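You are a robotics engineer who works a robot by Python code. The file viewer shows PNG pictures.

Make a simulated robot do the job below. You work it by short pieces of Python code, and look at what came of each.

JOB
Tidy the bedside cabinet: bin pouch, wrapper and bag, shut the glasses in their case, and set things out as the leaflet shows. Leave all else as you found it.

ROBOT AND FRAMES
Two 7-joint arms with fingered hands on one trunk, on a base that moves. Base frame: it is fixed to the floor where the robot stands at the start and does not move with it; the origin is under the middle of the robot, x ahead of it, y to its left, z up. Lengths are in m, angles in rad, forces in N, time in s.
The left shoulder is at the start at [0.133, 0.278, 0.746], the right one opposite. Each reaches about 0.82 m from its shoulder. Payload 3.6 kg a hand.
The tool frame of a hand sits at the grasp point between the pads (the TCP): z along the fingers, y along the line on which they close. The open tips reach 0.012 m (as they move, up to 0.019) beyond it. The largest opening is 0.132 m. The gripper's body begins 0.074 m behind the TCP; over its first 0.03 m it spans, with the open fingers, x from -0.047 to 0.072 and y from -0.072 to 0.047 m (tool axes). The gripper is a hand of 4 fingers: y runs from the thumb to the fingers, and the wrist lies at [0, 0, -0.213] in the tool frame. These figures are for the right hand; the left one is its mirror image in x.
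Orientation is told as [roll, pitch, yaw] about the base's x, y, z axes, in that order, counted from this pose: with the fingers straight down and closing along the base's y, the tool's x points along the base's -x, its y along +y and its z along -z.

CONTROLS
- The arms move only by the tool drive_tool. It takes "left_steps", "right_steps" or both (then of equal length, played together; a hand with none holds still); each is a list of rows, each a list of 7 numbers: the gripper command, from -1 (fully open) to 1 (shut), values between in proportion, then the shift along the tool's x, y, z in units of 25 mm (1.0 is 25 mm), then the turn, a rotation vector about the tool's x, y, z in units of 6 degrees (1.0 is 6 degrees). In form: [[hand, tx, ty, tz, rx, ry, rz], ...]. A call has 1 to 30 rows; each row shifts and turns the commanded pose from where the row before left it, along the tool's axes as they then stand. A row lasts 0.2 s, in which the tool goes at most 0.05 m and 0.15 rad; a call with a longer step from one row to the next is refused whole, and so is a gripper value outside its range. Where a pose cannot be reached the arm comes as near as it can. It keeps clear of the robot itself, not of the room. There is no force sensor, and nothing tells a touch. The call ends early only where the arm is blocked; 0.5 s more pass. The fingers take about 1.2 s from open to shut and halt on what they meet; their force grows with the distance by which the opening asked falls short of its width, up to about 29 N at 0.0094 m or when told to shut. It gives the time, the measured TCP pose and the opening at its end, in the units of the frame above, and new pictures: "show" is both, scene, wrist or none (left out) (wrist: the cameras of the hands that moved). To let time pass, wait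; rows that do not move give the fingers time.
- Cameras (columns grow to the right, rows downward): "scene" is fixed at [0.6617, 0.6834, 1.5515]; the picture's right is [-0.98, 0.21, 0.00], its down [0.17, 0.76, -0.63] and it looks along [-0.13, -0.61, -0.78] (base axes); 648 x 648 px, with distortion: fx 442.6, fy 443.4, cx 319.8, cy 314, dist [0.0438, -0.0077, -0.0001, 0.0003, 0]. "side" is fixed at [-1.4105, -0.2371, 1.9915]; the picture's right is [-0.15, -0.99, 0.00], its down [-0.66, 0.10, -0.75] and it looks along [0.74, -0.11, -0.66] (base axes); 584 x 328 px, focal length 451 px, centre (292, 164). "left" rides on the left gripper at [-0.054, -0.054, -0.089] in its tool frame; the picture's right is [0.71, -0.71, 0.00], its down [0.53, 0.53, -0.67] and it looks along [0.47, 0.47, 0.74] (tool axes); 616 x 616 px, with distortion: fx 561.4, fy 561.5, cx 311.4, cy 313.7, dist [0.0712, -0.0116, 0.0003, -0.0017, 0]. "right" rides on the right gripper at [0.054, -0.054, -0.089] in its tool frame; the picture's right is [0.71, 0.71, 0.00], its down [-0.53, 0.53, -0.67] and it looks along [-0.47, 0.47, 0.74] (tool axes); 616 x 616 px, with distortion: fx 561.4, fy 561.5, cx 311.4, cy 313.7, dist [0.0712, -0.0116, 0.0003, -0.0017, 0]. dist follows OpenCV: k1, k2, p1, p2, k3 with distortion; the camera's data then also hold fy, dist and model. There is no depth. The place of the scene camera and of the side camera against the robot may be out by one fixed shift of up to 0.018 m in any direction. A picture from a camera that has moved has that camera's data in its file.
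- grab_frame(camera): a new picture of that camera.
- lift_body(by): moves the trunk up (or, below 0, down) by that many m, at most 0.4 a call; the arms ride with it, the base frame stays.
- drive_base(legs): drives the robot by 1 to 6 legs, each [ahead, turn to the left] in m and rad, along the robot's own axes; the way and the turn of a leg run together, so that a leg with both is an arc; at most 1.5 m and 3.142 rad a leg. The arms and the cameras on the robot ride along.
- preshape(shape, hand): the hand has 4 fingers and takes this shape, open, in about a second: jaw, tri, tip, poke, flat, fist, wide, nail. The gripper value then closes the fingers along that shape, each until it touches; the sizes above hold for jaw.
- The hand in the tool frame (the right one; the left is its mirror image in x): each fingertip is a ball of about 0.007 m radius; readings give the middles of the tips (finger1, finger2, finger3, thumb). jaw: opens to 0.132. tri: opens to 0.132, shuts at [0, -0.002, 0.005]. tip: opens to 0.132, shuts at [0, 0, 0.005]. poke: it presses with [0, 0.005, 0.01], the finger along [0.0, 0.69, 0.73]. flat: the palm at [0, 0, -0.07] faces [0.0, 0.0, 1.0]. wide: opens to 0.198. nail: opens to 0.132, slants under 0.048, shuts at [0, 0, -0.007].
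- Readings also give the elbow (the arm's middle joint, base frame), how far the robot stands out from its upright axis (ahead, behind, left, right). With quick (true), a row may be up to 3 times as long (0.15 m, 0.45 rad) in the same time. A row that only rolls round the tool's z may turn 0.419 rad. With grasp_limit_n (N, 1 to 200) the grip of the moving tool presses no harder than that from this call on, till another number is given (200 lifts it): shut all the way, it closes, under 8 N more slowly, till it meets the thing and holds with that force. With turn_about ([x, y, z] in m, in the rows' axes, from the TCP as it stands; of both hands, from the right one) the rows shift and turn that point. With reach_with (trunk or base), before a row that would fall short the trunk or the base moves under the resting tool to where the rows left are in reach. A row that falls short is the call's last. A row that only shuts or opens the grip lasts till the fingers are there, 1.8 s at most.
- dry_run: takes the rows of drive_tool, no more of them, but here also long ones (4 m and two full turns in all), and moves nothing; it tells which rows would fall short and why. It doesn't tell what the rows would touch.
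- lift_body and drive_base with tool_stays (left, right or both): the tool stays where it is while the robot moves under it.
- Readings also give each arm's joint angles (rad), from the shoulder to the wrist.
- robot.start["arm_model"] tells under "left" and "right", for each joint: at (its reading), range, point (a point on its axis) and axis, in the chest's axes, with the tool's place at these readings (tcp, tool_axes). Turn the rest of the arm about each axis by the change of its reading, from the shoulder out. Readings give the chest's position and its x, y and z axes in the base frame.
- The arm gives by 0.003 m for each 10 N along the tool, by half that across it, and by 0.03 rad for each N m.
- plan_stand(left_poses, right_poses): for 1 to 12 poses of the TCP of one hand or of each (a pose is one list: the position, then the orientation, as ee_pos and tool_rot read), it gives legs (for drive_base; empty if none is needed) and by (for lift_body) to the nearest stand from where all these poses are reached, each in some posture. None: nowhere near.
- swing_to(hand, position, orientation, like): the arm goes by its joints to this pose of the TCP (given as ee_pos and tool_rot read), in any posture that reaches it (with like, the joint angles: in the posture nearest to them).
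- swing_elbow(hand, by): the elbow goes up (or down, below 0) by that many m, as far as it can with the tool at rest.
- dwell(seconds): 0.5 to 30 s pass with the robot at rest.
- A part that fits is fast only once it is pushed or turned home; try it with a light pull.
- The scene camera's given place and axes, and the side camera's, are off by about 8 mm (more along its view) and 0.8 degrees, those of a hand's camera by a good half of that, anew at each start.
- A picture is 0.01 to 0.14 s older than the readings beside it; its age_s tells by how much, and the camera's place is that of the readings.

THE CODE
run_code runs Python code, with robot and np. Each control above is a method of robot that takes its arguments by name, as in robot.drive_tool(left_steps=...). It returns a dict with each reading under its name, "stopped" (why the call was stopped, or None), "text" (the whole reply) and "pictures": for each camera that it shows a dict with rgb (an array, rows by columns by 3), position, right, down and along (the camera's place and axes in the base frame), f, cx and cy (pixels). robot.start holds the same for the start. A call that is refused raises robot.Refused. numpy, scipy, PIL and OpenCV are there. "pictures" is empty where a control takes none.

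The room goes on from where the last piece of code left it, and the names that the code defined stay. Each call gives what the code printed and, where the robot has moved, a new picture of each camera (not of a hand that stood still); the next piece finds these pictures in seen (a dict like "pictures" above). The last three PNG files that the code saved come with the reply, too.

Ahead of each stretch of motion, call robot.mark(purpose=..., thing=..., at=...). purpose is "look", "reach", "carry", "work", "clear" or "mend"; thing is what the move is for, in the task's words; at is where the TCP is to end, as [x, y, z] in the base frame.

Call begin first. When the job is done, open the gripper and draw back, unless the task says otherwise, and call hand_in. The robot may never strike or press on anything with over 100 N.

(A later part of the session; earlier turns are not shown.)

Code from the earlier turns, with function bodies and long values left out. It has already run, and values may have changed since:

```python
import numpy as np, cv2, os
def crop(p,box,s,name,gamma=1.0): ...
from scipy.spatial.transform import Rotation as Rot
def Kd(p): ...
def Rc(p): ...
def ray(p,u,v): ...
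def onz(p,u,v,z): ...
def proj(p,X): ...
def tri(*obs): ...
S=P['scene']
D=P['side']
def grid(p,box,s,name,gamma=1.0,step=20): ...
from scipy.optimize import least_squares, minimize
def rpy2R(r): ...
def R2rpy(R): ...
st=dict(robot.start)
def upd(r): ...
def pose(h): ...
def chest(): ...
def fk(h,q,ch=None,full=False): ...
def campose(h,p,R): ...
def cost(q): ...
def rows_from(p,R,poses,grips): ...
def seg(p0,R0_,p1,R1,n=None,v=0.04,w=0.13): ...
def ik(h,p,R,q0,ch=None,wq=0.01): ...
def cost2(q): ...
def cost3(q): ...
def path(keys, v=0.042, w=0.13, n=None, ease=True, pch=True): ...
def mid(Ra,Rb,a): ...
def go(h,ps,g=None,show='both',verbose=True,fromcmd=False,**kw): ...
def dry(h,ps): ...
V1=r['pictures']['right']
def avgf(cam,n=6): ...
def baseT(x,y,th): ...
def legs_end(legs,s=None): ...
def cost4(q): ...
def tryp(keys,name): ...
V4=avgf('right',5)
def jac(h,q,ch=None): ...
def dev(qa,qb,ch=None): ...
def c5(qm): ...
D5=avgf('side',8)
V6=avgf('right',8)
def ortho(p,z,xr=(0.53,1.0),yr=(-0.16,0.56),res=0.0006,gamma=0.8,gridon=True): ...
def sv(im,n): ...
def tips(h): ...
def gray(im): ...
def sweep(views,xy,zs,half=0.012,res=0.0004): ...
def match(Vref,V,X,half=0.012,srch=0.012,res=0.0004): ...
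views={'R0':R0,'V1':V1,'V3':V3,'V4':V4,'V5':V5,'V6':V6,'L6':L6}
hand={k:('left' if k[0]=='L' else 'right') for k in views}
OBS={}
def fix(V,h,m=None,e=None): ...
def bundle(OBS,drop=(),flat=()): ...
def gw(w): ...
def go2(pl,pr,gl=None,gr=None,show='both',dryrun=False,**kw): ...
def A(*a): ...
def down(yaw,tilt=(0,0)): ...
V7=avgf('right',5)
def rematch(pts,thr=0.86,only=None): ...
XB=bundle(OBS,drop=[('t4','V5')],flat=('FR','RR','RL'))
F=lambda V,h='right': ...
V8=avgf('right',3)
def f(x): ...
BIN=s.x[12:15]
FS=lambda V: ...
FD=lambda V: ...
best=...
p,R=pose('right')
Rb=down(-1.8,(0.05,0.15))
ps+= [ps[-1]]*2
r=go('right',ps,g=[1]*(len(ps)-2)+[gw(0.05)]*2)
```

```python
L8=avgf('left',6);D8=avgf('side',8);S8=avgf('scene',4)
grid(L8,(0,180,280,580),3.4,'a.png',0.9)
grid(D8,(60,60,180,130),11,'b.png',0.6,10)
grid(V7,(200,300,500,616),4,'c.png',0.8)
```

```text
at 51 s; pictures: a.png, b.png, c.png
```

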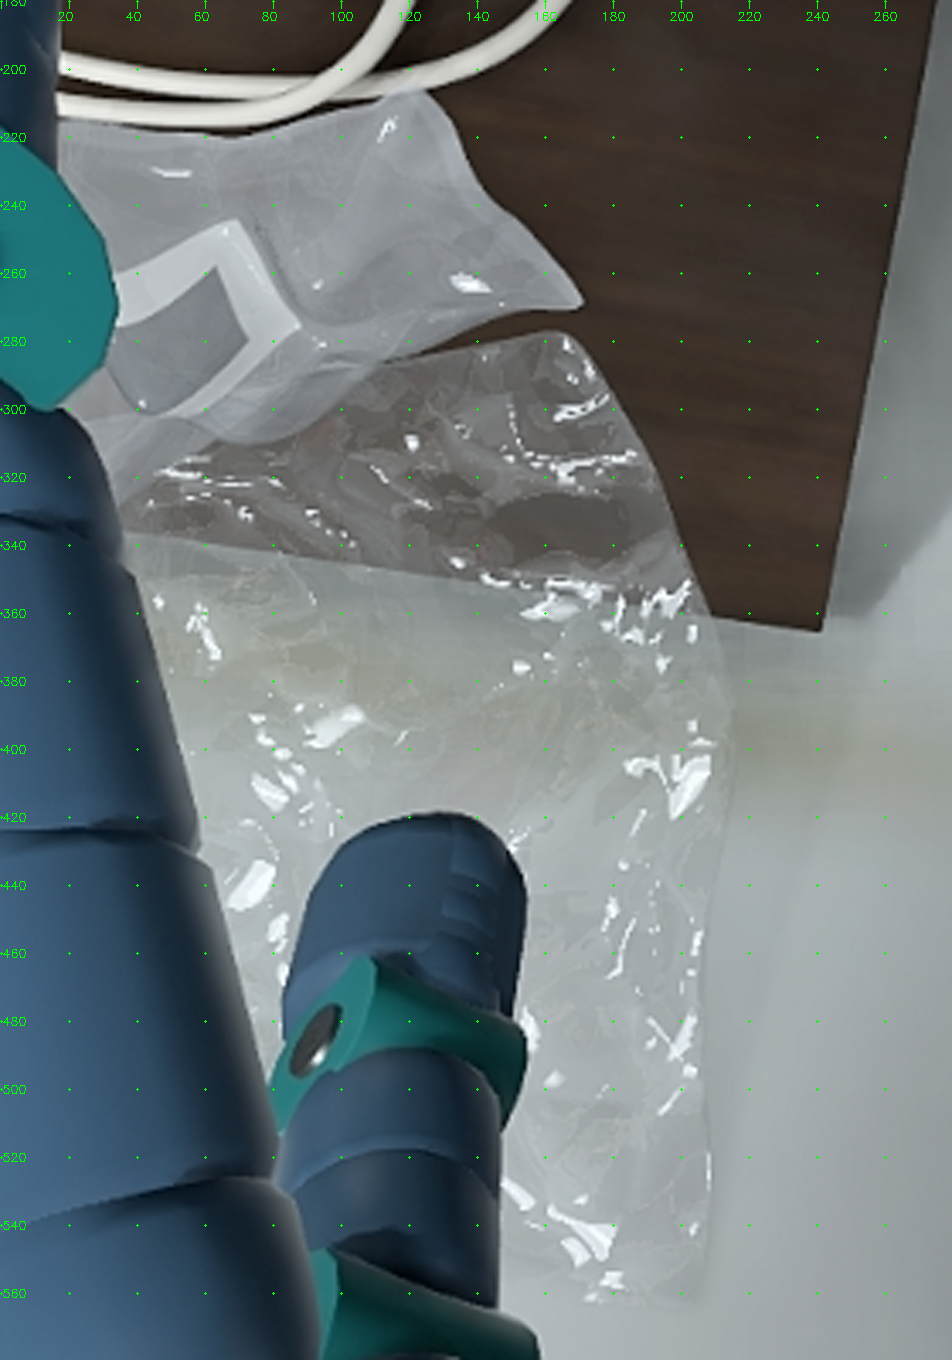

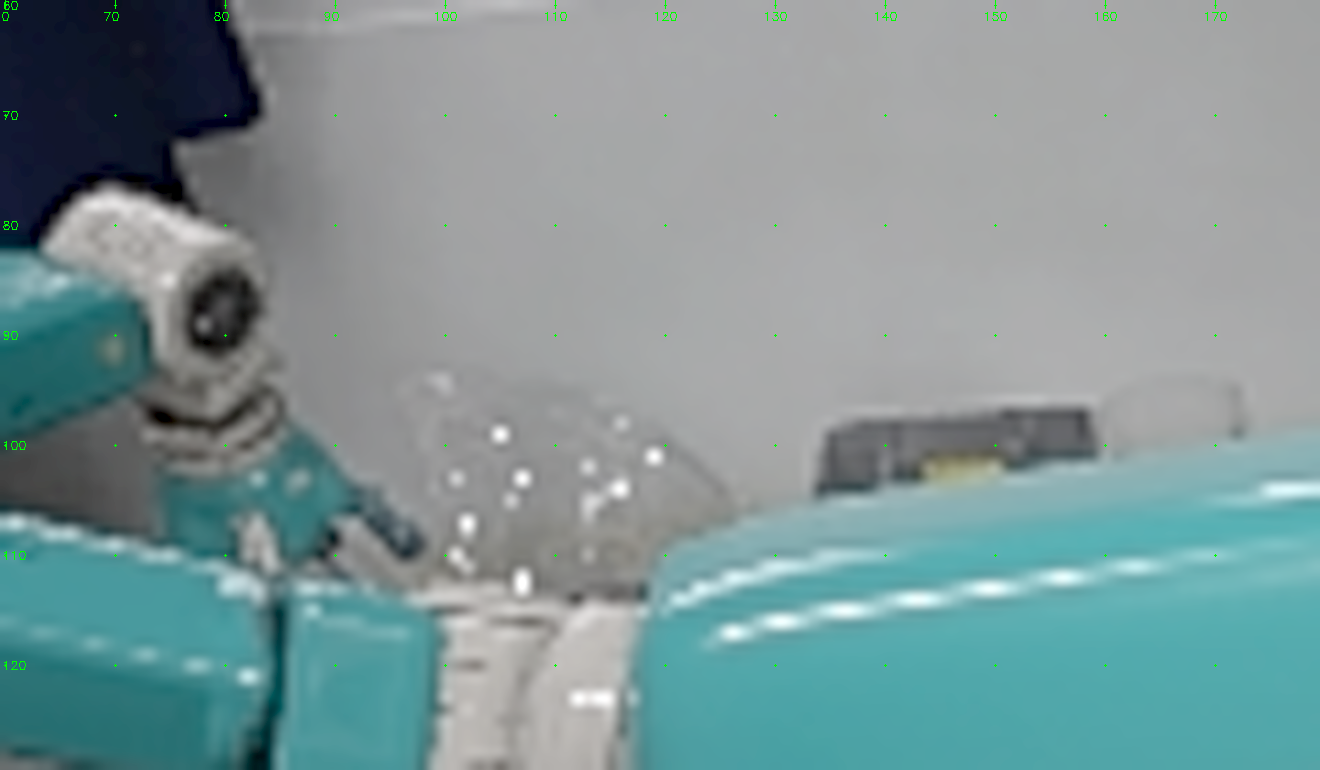

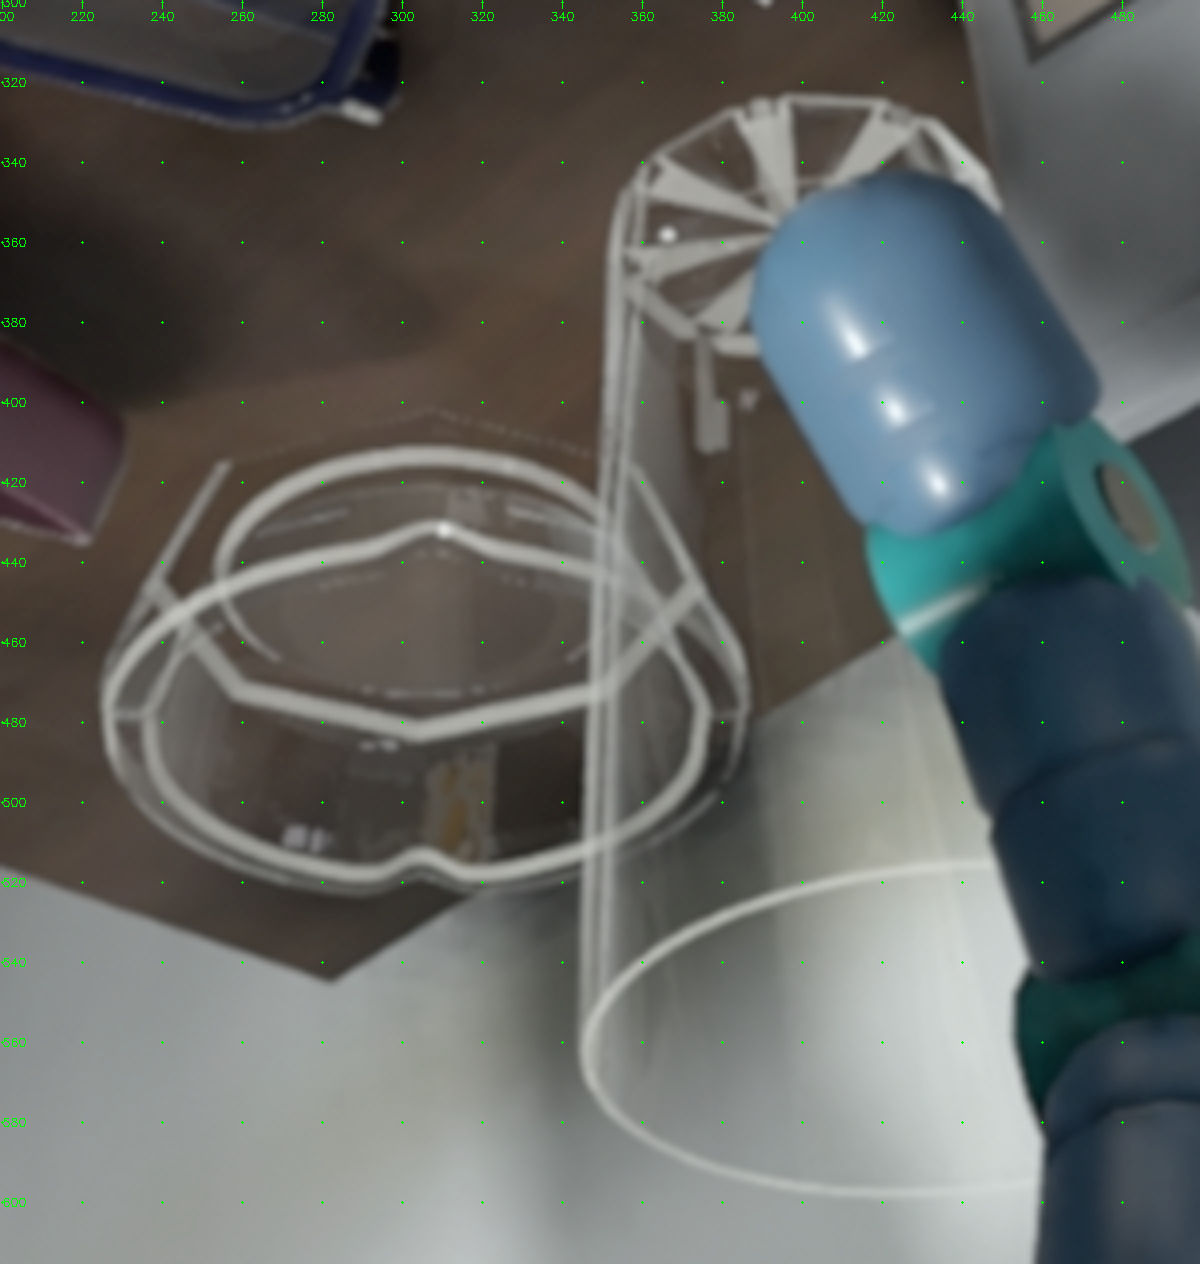

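```python
FL=lambda V:fix(V,'left')
print('bag top',tri((FL(L8),207,563),(FD(D8),95,92)))
print('bag foot',onz(FL(L8),166,277,0.452),onz(F(V6),430,466,0.452),tri((FL(L8),166,277),(F(V6),430,466)))
print('lab a',tri((FL(L8),68,245),(F(V6),413,438)))
print('lab b',tri((FL(L8),88,275),(F(V6),414,465)),tri((FL(L8),88,275),(F(V6),408,481)))
print('corner',tri((FL(L8),171,269),(F(V6),439,459)),tri((FL(L8),122,206),(F(V6),443,416)))
print('hump',tri((FL(L8),75,310),(F(V6),408,481)),tri((FL(L8),30,335),(F(V6),376,495)))
def circfit(data,x0):
    def f(x): return np.concatenate([[(np.linalg.norm(onz(C,u,v,x[2])[:2]-x[:2])-x[3]) for u,v in pts] for C,pts in data])
    s=least_squares(f,x0,x_scale=0.01);return s.x,np.abs(s.fun).max()
print('tumbler rim',circfit([(F(V7),[(346,562),(355,542),(380,526),(410,518),(445,515),(360,583),(385,594),(420,598),(455,596)]),(F(V4),[(420,400),(445,401),(455,411),(384,428),(400,435)]),(F(V1),[(497,382),(530,389),(582,379)])],[0.82,0.126,0.57,0.035]))
print('tumbler base',tri((F(V7),402,357),(F(V8),335,573),(F(V6),67,344),(F(V4),385,327)))
print('dish notch',tri((F(V7),305,514),(F(V1),440,306)),tri((F(V7),310,432),(F(V1),403,276)))
print('dish rim',circfit([(F(V7),[(236,478),(245,503),(265,514),(340,513),(365,500),(376,478)]),(F(V1),[(381,297),(388,306),(415,311),(460,304),(469,294)])],[0.85,0.03,0.48,0.04]))
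print('tidy top',tri((F(V6),335,483),(F(V4),572,365)),tri((F(V6),252,570),(F(V4),535,403)))
print('curtain',[ (lambda o,r:o+r*(x-o[0])/r[0])(*ray(FD(D8),83,70.5)) for x in (0.68,0.75,0.85)],[ (lambda o,r:o+r*(x-o[0])/r[0])(*ray(FD(D5),79,86)) for x in (0.68,0.75,0.85)])
print('curtain edge dir',[onz(FS(S8),175,215,z) for z in (1.4,1.3,1.2)])
print('base corners',[onz(FS(S8),u,v,0.1) for u,v in[(355,522),(343,489),(308,398),(320,386),(493,468)]])
```

```text
bag top (array([0.9219, 0.5243, 0.5768]), [0.0007603627195339438, 0.0007603627195339702])
bag foot [0.7948 0.4559 0.452 ] [0.7949 0.4591 0.452 ] (array([0.7931, 0.4562, 0.4541]), [0.0004974612149576909, 0.0004974612149578578])
lab a (array([0.7685, 0.4037, 0.4682]), [0.0008423055134945669, 0.0008423055134948322])
lab b (array([0.7852, 0.4165, 0.4752]), [0.0018349652408871436, 0.001834965240887274]) (array([0.7945, 0.417 , 0.4758]), [0.008485306253261332, 0.008485306253261467])
corner (array([0.7829, 0.4582, 0.4549]), [0.0002948512966994708, 0.0002948512966993611]) (array([0.7441, 0.4271, 0.4531]), [0.0009256324723261567, 0.0009256324723262579])
hump (array([0.7971, 0.4133, 0.4886]), [0.0013263159880747687, 0.001326315988074615]) (array([0.8181, 0.3911, 0.4959]), [0.002458638708339509, 0.0024586387083395523])
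tumbler rim (array([0.824 , 0.1225, 0.5698, 0.0378]), np.float64(0.00384655569343971))
tumbler base (array([0.8236, 0.1243, 0.4524]), [0.0023821214839572597, 0.0023699730179764845, 0.0008441754155269453, 0.0007537981991809308])
dish notch (array([0.8372, 0.0318, 0.5028]), [0.006056902269431099, 0.006056902269431086]) (array([0.8648, 0.0134, 0.4422]), [0.011609575168650446, 0.011609575168650502])
dish rim (array([0.8471, 0.0233, 0.4828, 0.0448]), np.float64(0.001420828282086381))
tidy top (array([0.7825, 0.2994, 0.5465]), [0.0014303280420250022, 0.0014303280420250217]) (array([0.8735, 0.3024, 0.5439]), [0.004738848680744426, 0.00473884868074438])
curtain [array([0.68  , 0.4668, 0.8497]), array([0.75  , 0.4904, 0.8113]), array([0.85  , 0.5242, 0.7564])] [array([0.68  , 0.5105, 0.7651]), array([0.75  , 0.5356, 0.7239]), array([0.85  , 0.5714, 0.6649])]
curtain edge dir [array([0.6955, 0.4893, 1.4   ]), array([0.7194, 0.3521, 1.3   ]), array([0.7433, 0.2149, 1.2   ])]
base corners [array([0.4736, 0.3158, 0.1   ]), array([0.4862, 0.2154, 0.1   ]), array([ 0.5348, -0.1219,  0.1   ]), array([ 0.482, -0.162,  0.1  ]), array([-0.0067,  0.2453,  0.1   ])]
at 51 s; pictures: none, as the robot has not moved
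```

```python
p,R=pose('right')
Pk=A(0.72,-0.40,0.50)
ps=path([(p,R),(A(0.548,-0.33,0.35),down(-1.75,(0.08,0.25))),(A(0.64,-0.37,0.45),down(-1.6,(0.05,0.2))),(Pk,down(-1.45,(0,0.05)))])
t=dry('right',ps);print(len(ps),t)
robot.mark(purpose='clear',thing='pouch',at=Pk.tolist())
if 'short' not in t:
    r=go('right',ps,show='none');print(r['right_elbow'])
legs2=[[-0.05,-0.6]];be=legs_end(legs2);print(be)
b0t,b0R=baseT(*st['robot x, y, heading']);b1t,b1R=baseT(*be)
ride=lambda X:b1t+b1R@(b0R.T@(np.array(X)-b0t))
print('right',ride(st['right_ee_pos']),ride(st['right_elbow']),'left',ride(st['left_ee_pos']),ride(st['left_elbow']),[ride(x).round(3).tolist() for x in tips('left')])
```

```text
10 every row is in reach
right t 53.2 stopped None pos [ 0.7189 -0.3995  0.4994] err [-0.0011  0.0005 -0.0006] rot err [0.003 0.003 0.004] w 0.0519 q [1.112, 2.075, -1.101, 2.063, 1.831, -1.07, 0.332]
[0.4929, -0.4889, 0.8598]
(np.float64(0.21264006249699918), np.float64(0.06553569712108424), -0.46799999999999997)
right [ 0.3325 -0.5699  0.4994] [ 0.0955 -0.5161  0.8598] left [0.7519 0.2312 0.6127] [0.594  0.5027 0.8697] [[0.689, 0.196, 0.603], [0.787, 0.167, 0.617], [0.816, 0.265, 0.613], [0.719, 0.295, 0.598]]
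at 53 s; pictures: scene, right, side
```

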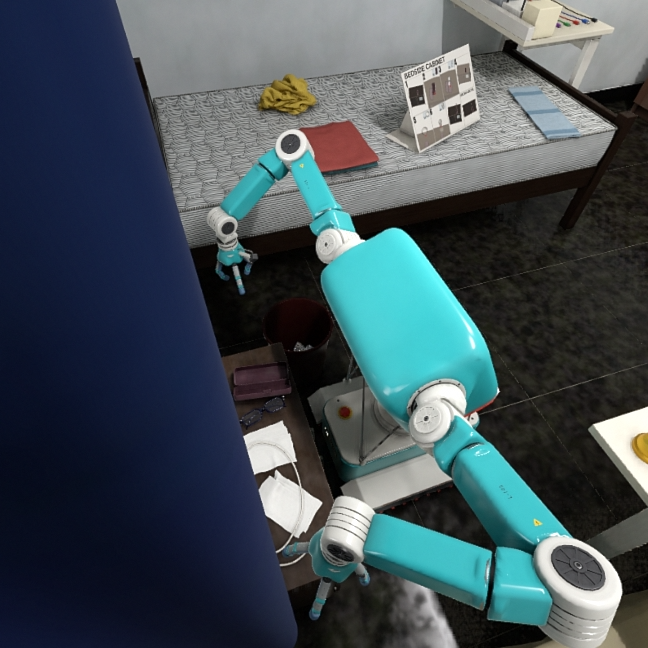

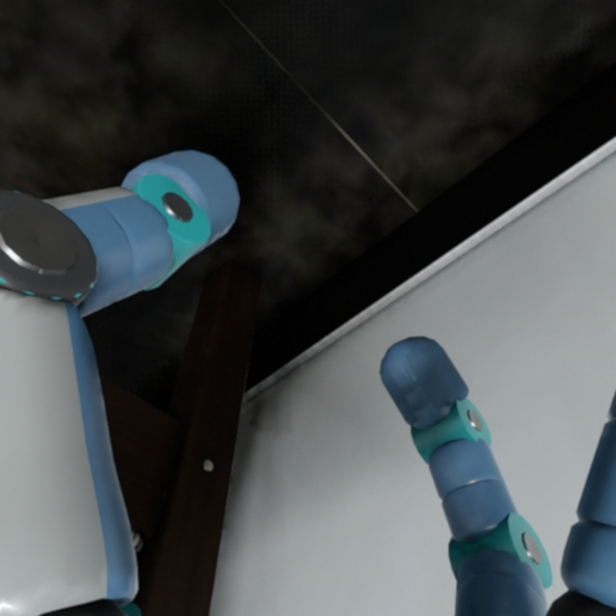

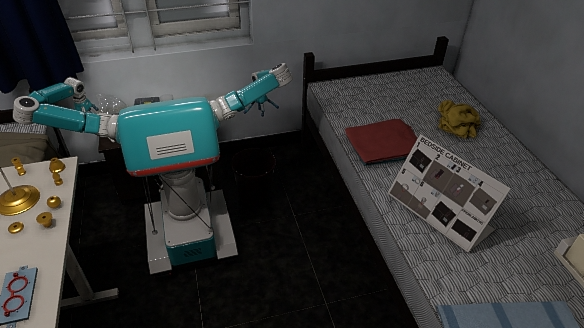

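```python
edge=[onz(FS(S),u,v,0.55) for u,v in[(185,211),(300,191),(420,170)]];print(edge)
print([onz(FD(D),u,v,0.55) for u,v in[(312,95),(350,160),(400,245)]])
print([onz(FS(S),u,v,0.38) for u,v in[(195,250),(300,228),(420,203)]])
```

```text
[array([ 0.8641, -0.6935,  0.55  ]), array([ 0.4431, -0.7352,  0.55  ]), array([-0.0446, -0.7793,  0.55  ])]
[array([ 0.7568, -0.7025,  0.55  ]), array([ 0.171, -0.779,  0.55 ]), array([-0.3595, -0.8495,  0.55  ])]
[array([ 0.8653, -0.679 ,  0.38  ]), array([ 0.4487, -0.731 ,  0.38  ]), array([-0.0825, -0.793 ,  0.38  ])]
at 53 s; pictures: none, as the robot has not moved
```

```python
robot.mark(purpose='reach',thing='wrapper',at=[0.752,0.231,0.613])
r=upd(robot.drive_base(legs=legs2));print(r['text'])
cmd={h:pose(h) for h in('left','right')}
```

```text
time_s: 55.4
left_ee_pos: [0.7665, 0.2523, 0.6119]
left_tool_rot: [0.129, 0.072, -2.645]
left_grip_width: 0.1316
left_shape: jaw
left_fingertips: [[-0.0729, 0.0004, 0.0047], [0.0, 0.0729, 0.0046], [0.0729, 0.0004, 0.005], [0.0009, -0.0732, 0.0053]]
left_joint angles: [1.381, 2.107, -0.834, 2.363, -1.272, 1.258, -3.009]
left_elbow: [0.6083, 0.5223, 0.869]
right_ee_pos: [0.3389, -0.5471, 0.4994]
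right_tool_rot: [-0.051, 0.008, -2.053]
right_grip_width: 0.0519
right_shape: tip
right_fingertips: [[0.0929, 0.0, -0.0065], [0.0008, 0.0317, 0.0053], [-0.0962, 0.0002, -0.0098], [0.0, -0.0315, 0.0053]]
right_joint angles: [1.108, 2.08, -1.103, 2.065, 1.829, -1.063, 0.328]
right_elbow: [0.1059, -0.4885, 0.8601]
trunk travel left (down, up): [-0.021, 0.655]
robot x, y, heading: [0.2222, 0.0878, -0.474]
stands out: [0.479, 0.254, 0.642, 0.638]
chest position: [0.3054, 0.0448, 0.744]
chest axes: [[0.8002, -0.4096, -0.4381], [0.4557, 0.8902, 0.0], [0.39, -0.1996, 0.8989]]
at 55 s; pictures: scene, right, left, side
```

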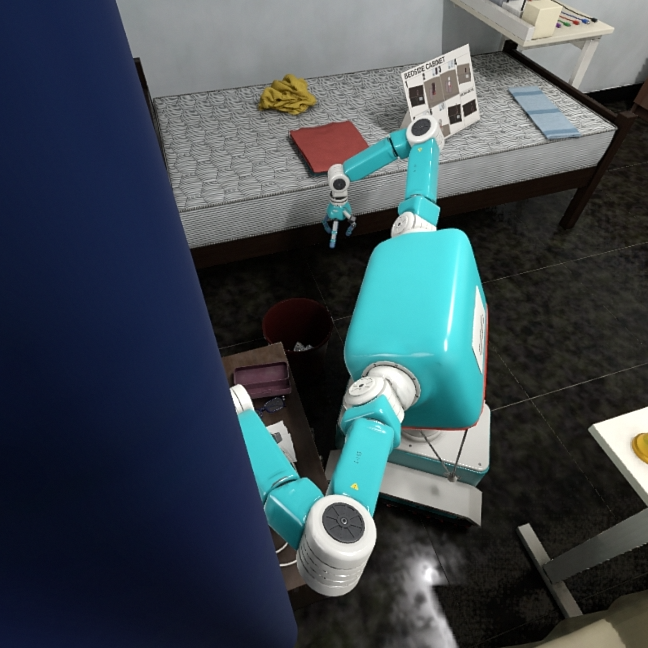

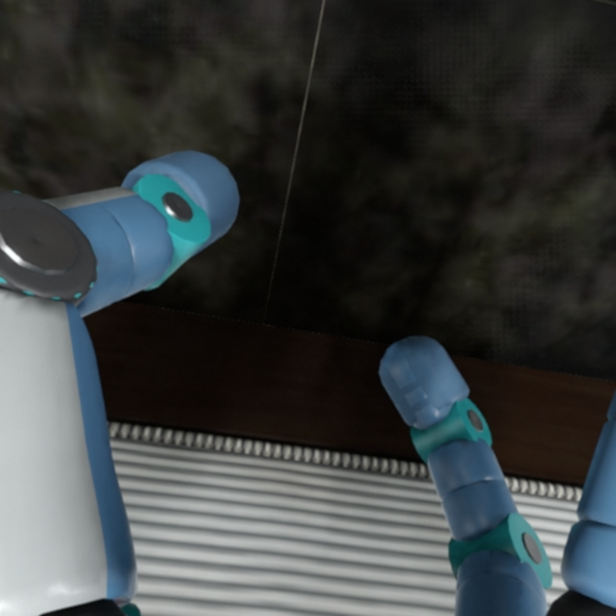

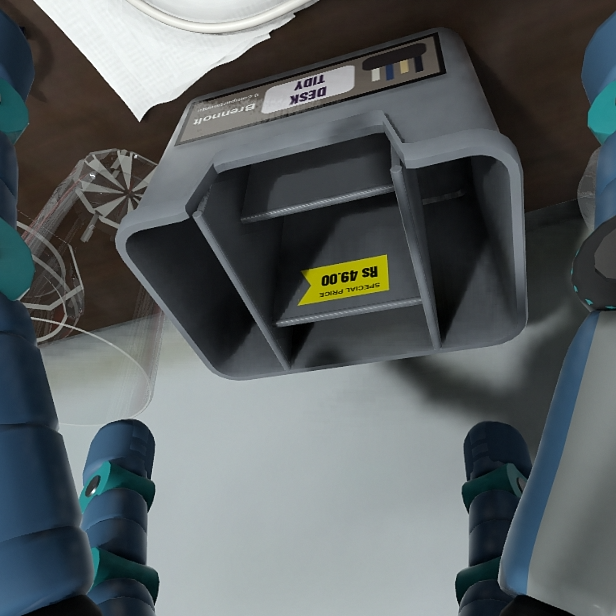

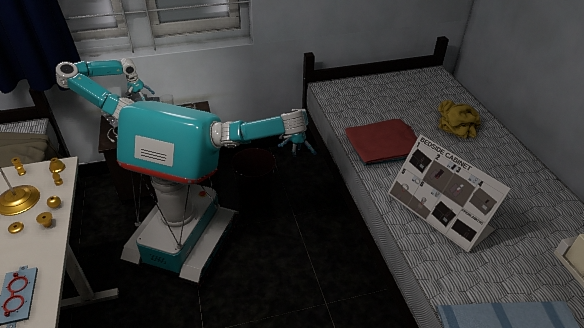

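```python
L9=avgf('left',3)
p,R=pose('left')
Tg=A(0.775,0.365,0.615);Rt=down(-1.45,(0.1,0))
c=campose('left',Tg,Rt);print(proj(c,[[0.793,0.456,0.454],[0.922,0.524,0.577],[0.785,0.41,0.475],[0.86,0.36,0.45],[0.87,0.44,0.52]]).round())
ps=path([(p,R),(Tg,Rt)],w=0.14);t=dry('left',ps);print(len(ps),t)
robot.mark(purpose='reach',thing='wrapper',at=Tg.tolist())
if 'short' not in t:
    r=go('left',ps,show='none');print(r['left_elbow']);L10=avgf('left',5)
```

```text
[[377. 189.]
 [275. 541.]
 [341. 137.]
 [141. 127.]
 [242. 336.]]
10 every row is in reach
left t 58.4 stopped None pos [0.7763 0.3645 0.6154] err [ 0.0013 -0.0005  0.0004] rot err [-0.003 -0.002 -0.003] w 0.1316 q [1.246, 2.316, -0.927, 2.196, -1.169, 1.318, -2.213]
[0.5594, 0.5226, 0.9085]
at 58 s; pictures: scene, left, side
```

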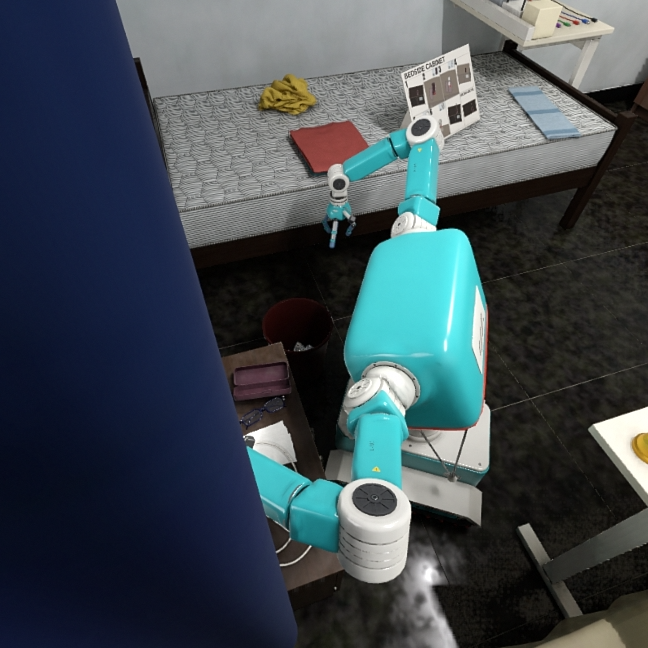

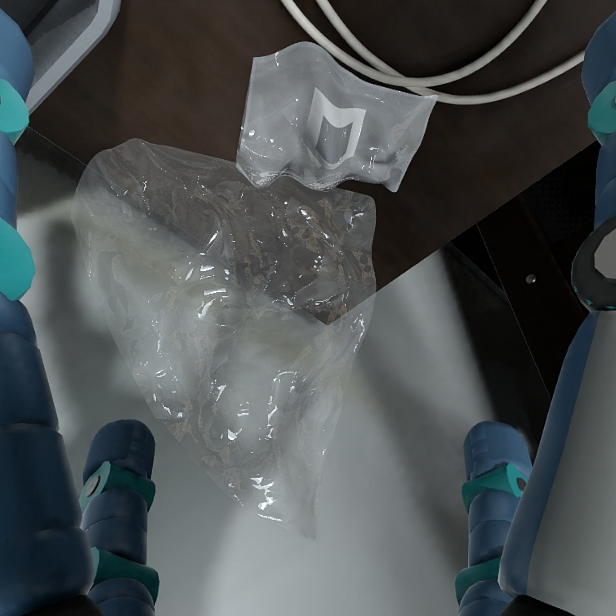

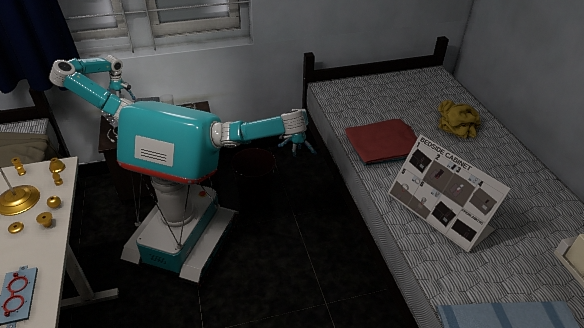

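```python
views.update(L9=L9,L10=L10,V8=V8);hand.update(L9='left',L10='left',V8='right')
keep=['t1','t2','t3','t4','t5','pc','plugA','plugB','lito','tc','FR','RR','t6','lab1','lab2','lab3','st1']
OB2={k:(XB[k],dict(OBS[k][1])) for k in keep}
OB2['t4'][1].pop('V5',None);OB2['t3'][1].pop('L7',None)
OB2['t4'][1].update(L9=np.array([138.5,120.]),V8=np.array([322.,528.]))
OB2['RL']=(A(0.871,0.52,0.45),dict(V6=A(420,533),L7=A(241,365.5),L10=A(328,324)))
OB2['star']=(A(0.8236,0.1243,0.452),dict(V7=A(402,357),V8=A(335,573),V6=A(67,344),V4=A(385,327),L9=A(127,192)))
OB2['wc']=(A(0.783,0.458,0.455),dict(V6=A(439,459),L7=A(171,269),L10=A(395,192)))
OB2['wl']=(A(0.7685,0.4037,0.468),dict(V6=A(413,438),L7=A(68,245),L10=A(365,109)))
grid(L9,(60,80,200,240),6,'a.png',0.8,10)
grid(L10,(220,20,460,220),5,'b.png',1.0,10)
grid(L10,(60,120,400,560),3,'c.png',0.8)
XB2=bundle(OB2,flat=('FR','RR','RL'))
```

```text
R0 {'plugB': [1.6, -0.4]}
V1 {}
V3 {}
V4 {}
V5 {'plugB': [1.5, 0.3], 't6': [-1.0, 0.4]}
V6 {'t4': [-0.2, 1.3], 'wl': [1.2, 0.2]}
L6 {}
V7 {'t4': [1.6, 0.0], 'tc': [-0.0, 1.0], 'star': [-6.8, -1.2]}
L7 {}
L9 {'t4': [-4.1, -0.4]}
L10 {}
V8 {'star': [0.6, 1.4]}
right [-0.0025 -0.0018 -0.0029 -0.007   0.009   0.0051] [0.0011 0.001  0.0011 0.0021 0.0024 0.0019]
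left [ 0.002  -0.0013 -0.0079  0.0087 -0.0093 -0.0036] [0.0017 0.0018 0.002  0.0064 0.006  0.0036]
t1 [0.643  0.1233 0.4528] [0.0007 0.0007 0.0014]
t2 [0.5861 0.3477 0.4509] [0.0007 0.0009 0.0017]
t3 [0.653  0.4072 0.4525] [0.0008 0.0009 0.0019]
t4 [0.7866 0.1503 0.4535] [0.0008 0.0007 0.0014]
t5 [0.6365 0.3997 0.452 ] [0.0007 0.0009 0.0019]
pc [0.5983 0.1637 0.4517] [0.0007 0.0008 0.0015]
plugA [0.7638 0.3073 0.455 ] [0.0013 0.0014 0.0022]
plugB [0.6139 0.4157 0.4552] [0.0008 0.001  0.0019]
lito [0.7204 0.2837 0.4538] [0.001  0.001  0.0018]
tc [0.7626 0.2487 0.4519] [0.0009 0.0007 0.0018]
FR [ 0.612  -0.1315  0.4505] [0.0013 0.0008 0.0019]
RR [ 0.9385 -0.0966  0.4505] [0.0015 0.001  0.0017]
t6 [0.6344 0.1634 0.4532] [0.0006 0.0007 0.0014]
lab1 [0.7296 0.1778 0.46  ] [0.0007 0.0006 0.0016]
lab2 [0.6695 0.1753 0.4626] [0.0006 0.0006 0.0014]
lab3 [0.6695 0.21   0.4587] [0.0006 0.0006 0.0015]
st1 [0.7054 0.2274 0.4559] [0.0007 0.0006 0.0017]
RL [0.8721 0.518  0.4504] [0.0011 0.0014 0.0018]
star [0.8229 0.1241 0.4532] [0.0009 0.0008 0.0016]
wc [0.7824 0.4567 0.4552] [0.0009 0.0011 0.0017]
wl [0.7668 0.4028 0.4698] [0.0009 0.0011 0.0017]
at 58 s; pictures: a.png, b.png, c.png
```

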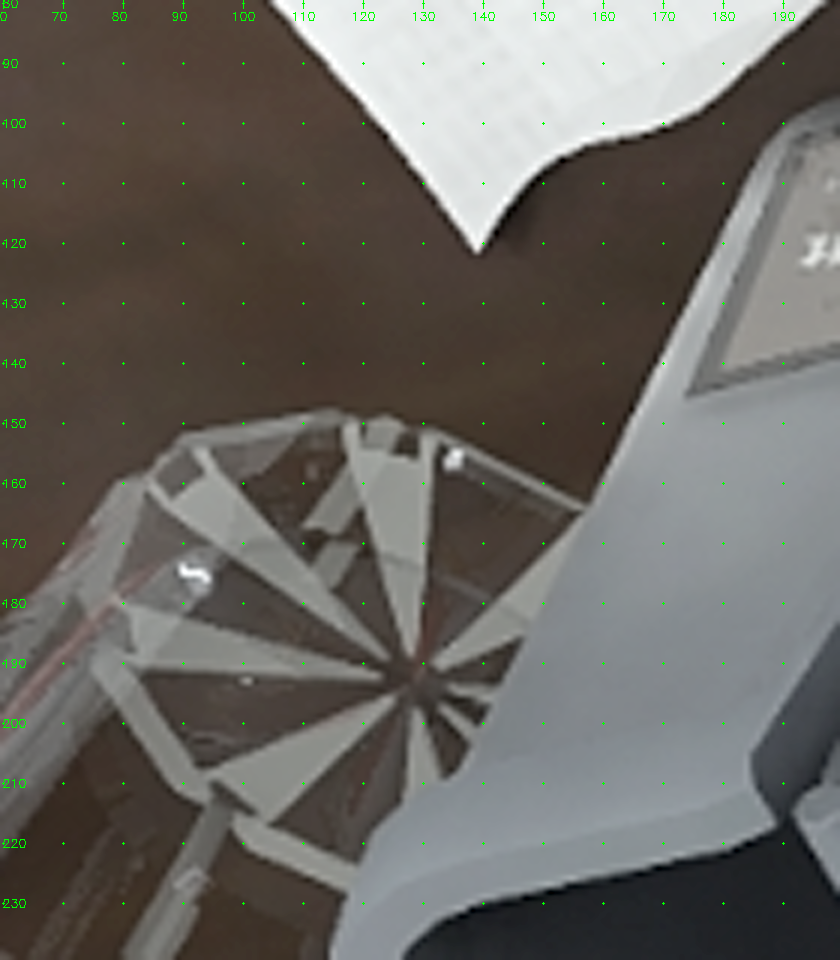

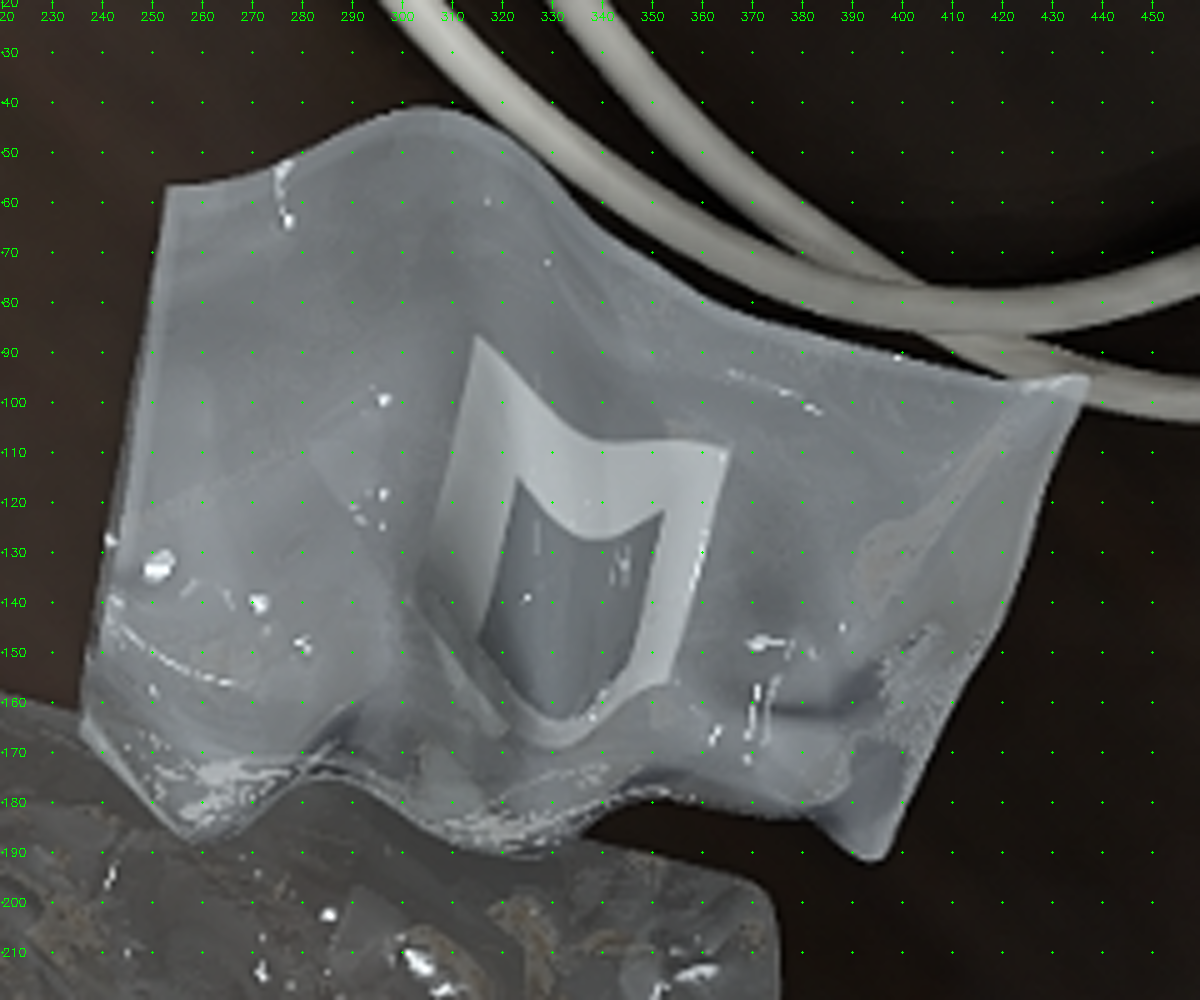

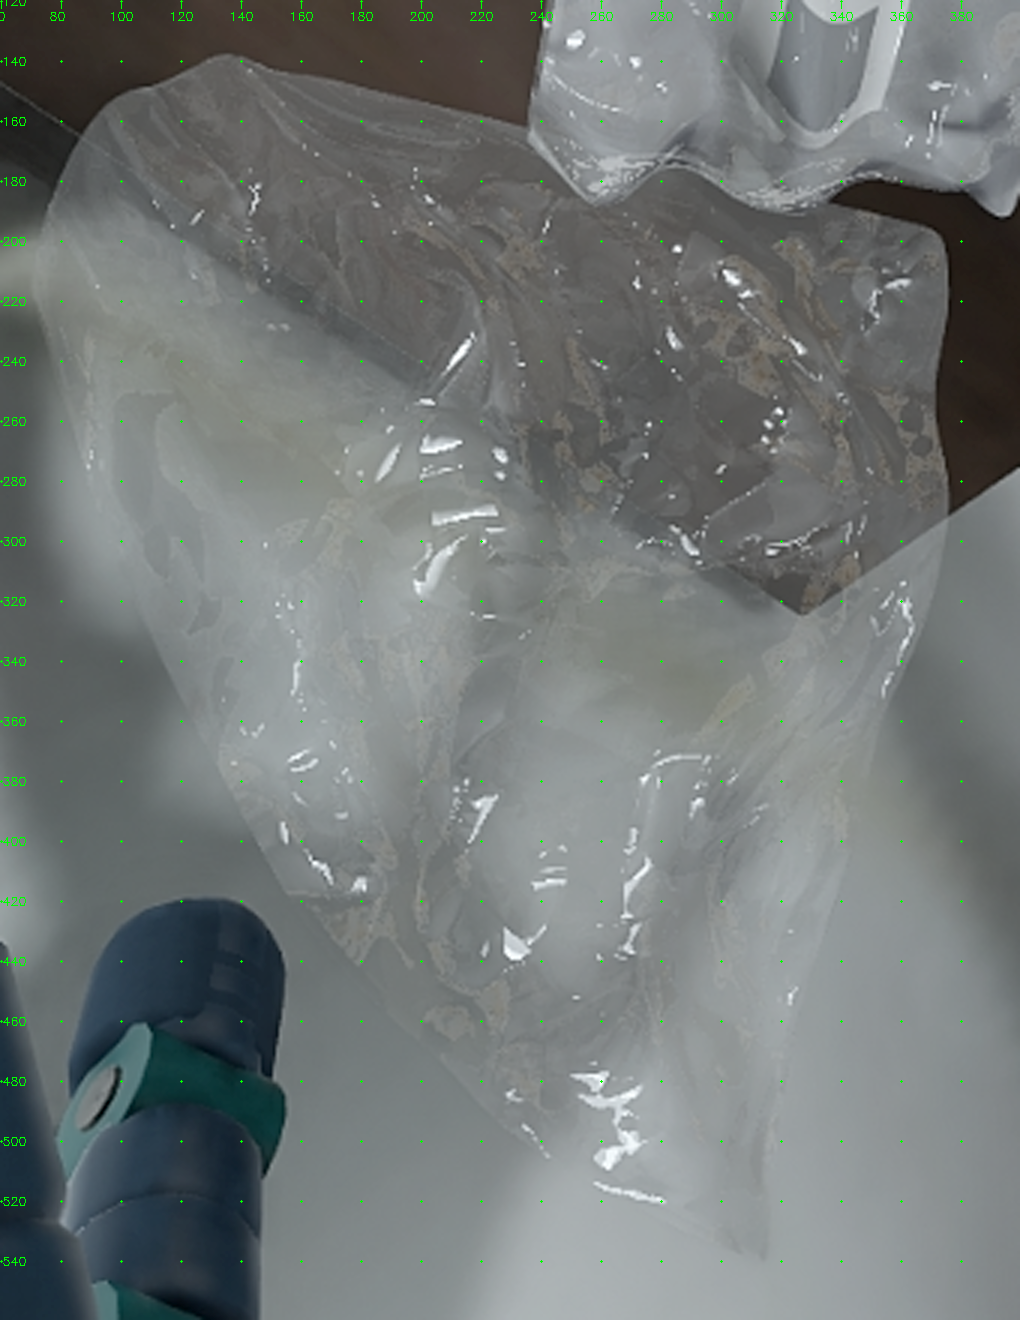

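```python
l10,l8,v6,v4=FL(L10),FL(L8),F(V6),F(V4)
for nm,ob in dict(A=[(l10,253,57),(v6,354,432)],B=[(l10,236,165),(v6,365,483)],B2=[(l10,257,188),(v6,376,495)],h2=[(l10,322,191),(v6,408,481),(l8,75,310)],C=[(l10,437,95),(v6,443,416),(l8,122,206)],la=[(l10,315,87),(v6,390,443)],lb=[(l10,353,156),(v6,414,465),(l8,88,275)],lm=[(l10,337,127),(v6,403,457)],valley=[(l10,285,173),(v6,385,474)],top=[(l10,315,540),(l8,207,563)],foot=[(l10,373,198),(l8,166,277),(v6,430,466)]).items():
    X,e=tri(*ob);print(nm,X,np.round(e,4))
print('right foot',onz(l10,135,138,0.453),onz(l10,100,153,0.453))
def mask(V,poly):
    m=np.zeros(V['rgb'].shape[:2],np.uint8);cv2.fillPoly(m,[np.int32(poly)],1);return m
sil=[(l10,[(135,138),(236,162),(373,198),(376,290),(350,375),(325,450),(315,540),(240,505),(155,415),(105,320),(73,215),(80,180),(100,153)]),
(l8,[(166,277),(190,315),(210,360),(215,390),(207,450),(209,563),(170,566),(120,540),(60,490),(0,450),(0,310),(110,286)]),
(v6,[(430,466),(437,500),(447,540),(452,616),(340,616),(300,565),(288,545),(270,500),(335,476),(355,473)]),
(FD(D8),[(95,92),(110,94),(120,99),(127,106),(133,116),(133,135),(100,135),(99,108)])]
g=np.stack(np.meshgrid(np.arange(0.76,0.96,0.004),np.arange(0.30,0.56,0.004),np.arange(0.452,0.62,0.004),indexing='ij'),-1);G=g.reshape(-1,3);ok=np.ones(len(G),bool)
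for V,poly in sil:
    uv=proj(V,G).round().astype(int);m=cv2.dilate(mask(V,poly),np.ones((3,3),np.uint8));H_,W_=m.shape
    ins=(uv[:,0]>=0)&(uv[:,0]<W_)&(uv[:,1]>=0)&(uv[:,1]<H_);o=np.ones(len(G),bool);o[ins]=m[uv[ins,1],uv[ins,0]]>0;ok&=o
ok=ok.reshape(g.shape[:3]);zt=np.where(ok,g[...,2],0).max(2);zb=np.where(ok,g[...,2],9).min(2)
print('y   ',' '.join('%7.3f'%y for y in g[0,::-5,0,1]))
for i in range(len(zt)-1,-1,-3): print('%.3f'%g[i,0,0,0],' '.join(('%3d-%3d'%(b*1000,t*1000) if t>0 else '   .   ') for t,b in zip(zt[i,::-5],zb[i,::-5])))
```

```text
A [0.7925 0.3602 0.4573] [0.0003 0.0003]
B [0.8182 0.381  0.4855] [0.0018 0.0018]
B2 [0.8166 0.3903 0.4947] [0. 0.]
h2 [0.7974 0.4126 0.4889] [0.001  0.0013 0.0004]
C [0.742  0.4259 0.4547] [0.0015 0.0011 0.0011]
la [0.7752 0.3779 0.4791] [0.0004 0.0004]
lb [0.783  0.4151 0.4764] [0.0018 0.0033 0.0017]
lm [0.7777 0.3936 0.4852] [0.0015 0.0015]
valley [0.8102 0.4035 0.4727] [0.0013 0.0013]
top [0.893  0.5203 0.5843] [0.0006 0.0006]
foot [0.7931 0.4547 0.454 ] [0.0016 0.0009 0.0018]
right foot [0.861 0.354 0.453] [0.8796 0.3487 0.453 ]
y      0.560   0.540   0.520   0.500   0.480   0.460   0.440   0.420   0.400   0.380   0.360   0.340   0.320   0.300
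0.956    .       .    516-536 452-528 452-520 452-512 452-476 452-452    .       .       .       .       .       .   
0.944    .       .    528-548 452-540 452-532 452-524 452-512 452-476    .       .       .       .       .       .   
0.932    .       .    536-556 452-556 452-548 452-540 452-532 452-500 452-480    .       .       .       .       .   
0.920    .       .    548-564 452-564 452-560 452-552 452-544 452-528 452-504 452-476    .       .       .       .   
0.908    .       .    560-572 452-572 452-572 452-564 452-556 452-548 452-528 452-504 452-460    .       .       .   
0.896    .       .    568-580 452-580 452-580 452-572 452-560 452-552 452-540 452-524 452-492    .       .       .   
0.884    .       .       .    452-588 452-584 452-576 452-564 452-556 452-544 452-540 452-504    .       .       .   
0.872    .       .       .    464-572 452-588 452-580 452-568 452-560 452-580 452-556 452-520    .       .       .   
0.860    .       .       .    472-536 452-592 452-584 452-572 452-560 452-588 452-572 460-536    .       .       .   
0.848    .       .       .    488-512 452-552 452-588 452-576 452-564 452-596 452-580 464-552 496-516    .       .   
0.836    .       .       .       .    452-524 452-572 452-580 452-568 452-608 464-592 480-564 504-524    .       .   
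0.824    .       .       .       .    464-504 452-540 452-584 452-616 460-616 480-600 500-580 516-536    .       .   
0.812    .       .       .       .       .    452-516 452-552 460-576 476-616 496-608 516-596 532-552    .       .   
0.800    .       .       .       .       .    452-468 456-528 476-564 492-616 512-616 532-600 552-568    .       .   
0.788    .       .       .       .       .       .    472-480 492-536 512-580 528-616 548-616 568-580    .       .   
0.776    .       .       .       .       .       .       .       .    528-548 548-592 564-616 584-596    .       .   
0.764    .       .       .       .       .       .       .       .       .       .    580-604 600-612 544-548    .
at 58 s; pictures: none, as the robot has not moved
```

```python
def tilted(yaw,az,t): return Rot.from_rotvec(t*A(np.sin(az),-np.cos(az),0)).as_matrix()@rpy2R([0,0,yaw])
az=np.radians(34);Rw=tilted(az-np.pi/2,az,np.radians(40));print(Rw)
Cw=A(0.851,0.462,0.499);pre=Cw-0.065*Rw[:,2]
p,R=pose('left')
ps=path([(p,R),(pre,Rw)],w=0.12);t=dry('left',ps+seg(pre,Rw,Cw,Rw,n=3));print(len(ps),t)
print(campose('left',Cw,Rw)['position'],[ (Cw+Rw@A(a,b,0.005)).round(3).tolist() for a,b in((.045,0),(-.045,0),(0,.045),(0,-.045))])
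robot.mark(purpose='reach',thing='wrapper',at=Cw.tolist())
if 'short' not in t:
    r=go('left',ps,g=np.linspace(-0.9,gw(0.08),len(ps)),show='none');print(r['left_elbow'],r['left_fingertips']);L11=avgf('left',5)
```

```text
[[-0.5592  0.6351  0.5329]
 [ 0.829   0.4284  0.3594]
 [ 0.      0.6428 -0.766 ]]
8 every row is in reach
[0.8006 0.3623 0.5331] [[0.829, 0.501, 0.495], [0.879, 0.426, 0.495], [0.882, 0.483, 0.524], [0.825, 0.445, 0.466]]
left t 60.5 stopped None pos [0.8164 0.4386 0.5466] err [ 0.     -0.     -0.0022] rot err [-0.     0.    -0.001] w 0.0844 q [1.079, 2.344, -1.244, 2.478, -2.339, 1.004, -1.004]
[0.5665, 0.5176, 0.9116] [[-0.0468, 0.0007, 0.0049], [0.0, 0.0482, 0.0053], [0.0478, 0.0004, 0.0046], [-0.0005, -0.0488, 0.0052]]
at 60 s; pictures: scene, left, side
```

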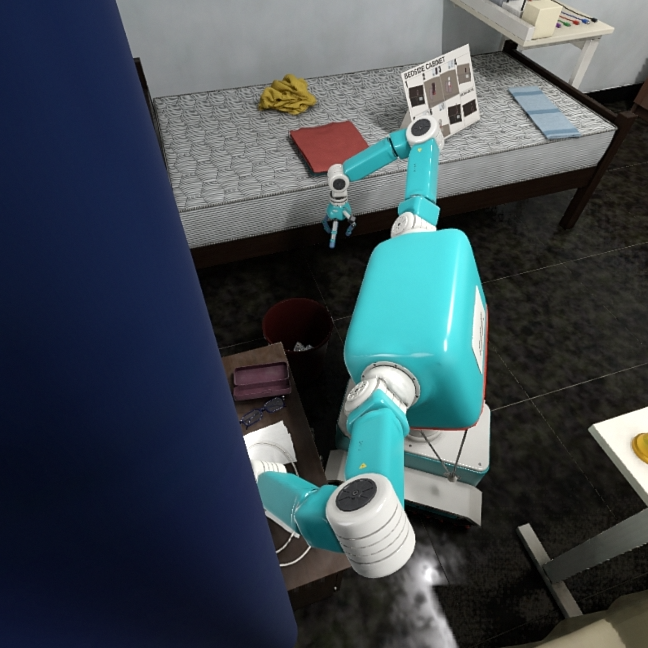

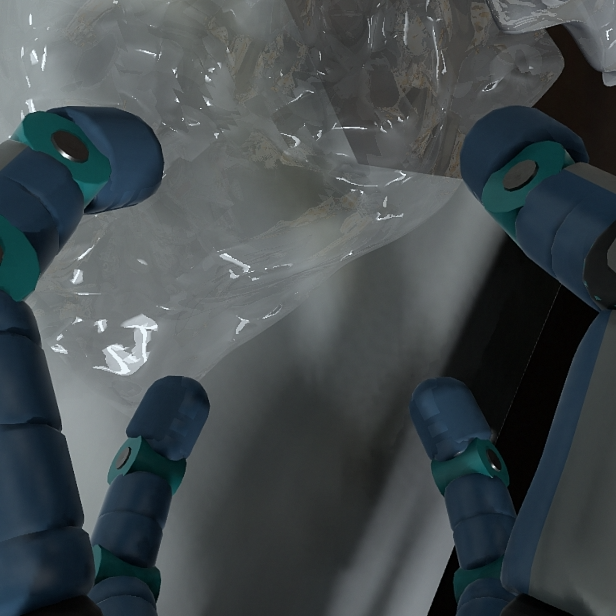

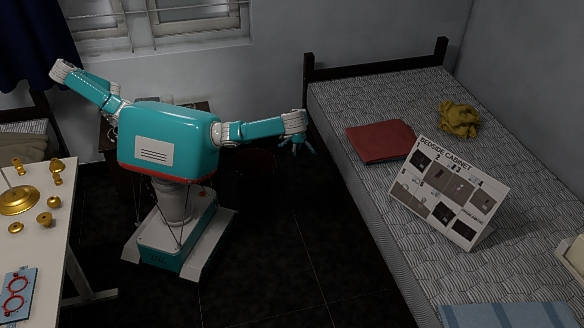

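```python
def stain(V):
    f=V['f32'];s=cv2.GaussianBlur(f[...,0]-f[...,2],(0,0),0.8);s=s-cv2.medianBlur(np.clip(s*4+128,0,255).astype(np.uint8),31).astype(np.float32)/4+32
    return s
l10=FL(L10);l11=FL(L11);l8=FL(L8)
nrm=A(-0.608,-0.416,0.676);uu=A(-0.558,0.829,0);vv=np.cross(uu,nrm);vv*=np.sign(vv[2]);F0=A(0.793,0.455,0.454)
res=0.0004;us=np.arange(0.04,-0.15,-res);vs=np.arange(0.19,-0.01,-res);U,Vv=np.meshgrid(us,vs)
def onplane(V,img,d):
    X=F0+U[...,None]*uu+Vv[...,None]*vv+d*nrm;C=(X-V['position'])@Rc(V);K,dd=Kd(V);x=C[...,0]/C[...,2];y=C[...,1]/C[...,2];r2=x*x+y*y;k=1+dd[0]*r2+dd[1]*r2*r2
    return cv2.remap(img,(K[0,0]*x*k+K[0,2]).astype(np.float32),(K[1,1]*y*k+K[1,2]).astype(np.float32),cv2.INTER_LINEAR)
s10,s11,s8=stain(L10),stain(L11),stain(L8)
ds=np.arange(-0.03,0.05,0.002);sc=[]
for d in ds:
    a=np.clip(onplane(l10,s10,d),0,8);b=np.clip(onplane(l11,s11,d),0,8);bl=lambda x:cv2.GaussianBlur(x,(0,0),14)
    a=cv2.GaussianBlur(a,(0,0),1.5);b=cv2.GaussianBlur(b,(0,0),1.5);a-=bl(a);b-=bl(b);sc.append(bl(a*b)/np.sqrt(bl(a*a)*bl(b*b)+1e-3))
sc=np.array(sc);bd=ds[sc.argmax(0)];bs=sc.max(0)
print('u     ',' '.join('%4d'%(u*1000) for u in us[::25]))
for i in range(0,len(vs),25): print('v %4d'%(vs[i]*1000),' '.join(('%4d'%(d*1000) if s>0.6 else '   .') for d,s in zip(bd[i,::25],bs[i,::25])))
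ims_=[onplane(V,V['rgb'],0.0) for V in(l10,l11,l8)]
for im in ims_:
    for u,v in((0.021,0.068),(-0.075,0.068),(-0.027,0.116),(-0.027,0.02)): cv2.circle(im,(int((0.04-u)/res),int((0.19-v)/res)),17,(255,0,0),1)
sv(np.hstack(ims_),'a.png')
```

```text
u        40   30   20   10    0   -9  -19  -29  -39  -49  -59  -69  -79  -89  -99 -109 -119 -129 -139
v  190    .    .    .    .    .    .    .    .    .    .    .    .    .    .    .    .    .    .    .
v  179    .    .    .    .    .    .    .    .    .    .    .    .    .    .    .    .    .    .    .
v  169    .    .    .    .    .    .    .    .    .    .    .    .    .    .    .    .    .    .    .
v  159    .    .    .    .    .    .    .    .    .    .    .    .    .    .    .    .    .    .    .
v  149    .    .    .    .    .    .    .    .    .    .    .    .    .    .    .    .    .    .    .
v  139    .    .    .    .    .    .    .    .    .    .    .    .    .    .    .    .    .    .    .
v  129    .    .    .    .    .    .    .    .    .   22    .    .    .    .    .    .    .    .    .
v  119    .    .    .    .    .    .    .    .    .    .    .    .    .    .    .    .    .    .    .
v  109    .    .    .    .    .    .    .    .    .    .    .    .    .    .    .    .    .    .    .
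v   99    .    .    .    .    .    .    .    .    .    .    .    .    .    .    .    .    .    .    .
v   89    .    .    .    .    .    .    .    .    .    .    .    .    .    .    .    .    .    .    .
v   79    .    .    .    .    .    .    .    .    .    .    .    .    .    .    .    .    .    .    .
v   69    .    .    .    .    .    .    .    .    .    .    .    .    .    .    .    .    .    .    .
v   59    .    .    .    .    .    .    .    .    .    .    .    .    .    .    .    .    .    .    .
v   49    .    .    .    .    .    .    .    .    .    .    .    .    .    .    .    .    .    .    .
v   39    .    .    .    .    .    .    .    .    .    .    .    .    .    .    .    .    .    .    .
v   29    .    .    .    .    .    .    .    .    .    .    .    .    .    .    .    .    .    .    .
v   19    .    .    .    .    .    .    .    .    .    .    .    .    .    .    .    .    .    .    .
v    9    .    .    .    .    .    .    .    2    6    .    .    .    .    .    .    .    .    .    .
v    0    .    .    .    .    .    .    .   -1    .    .    .    .    .    .    .    .    .    .    .
at 60 s; pictures: a.png
```

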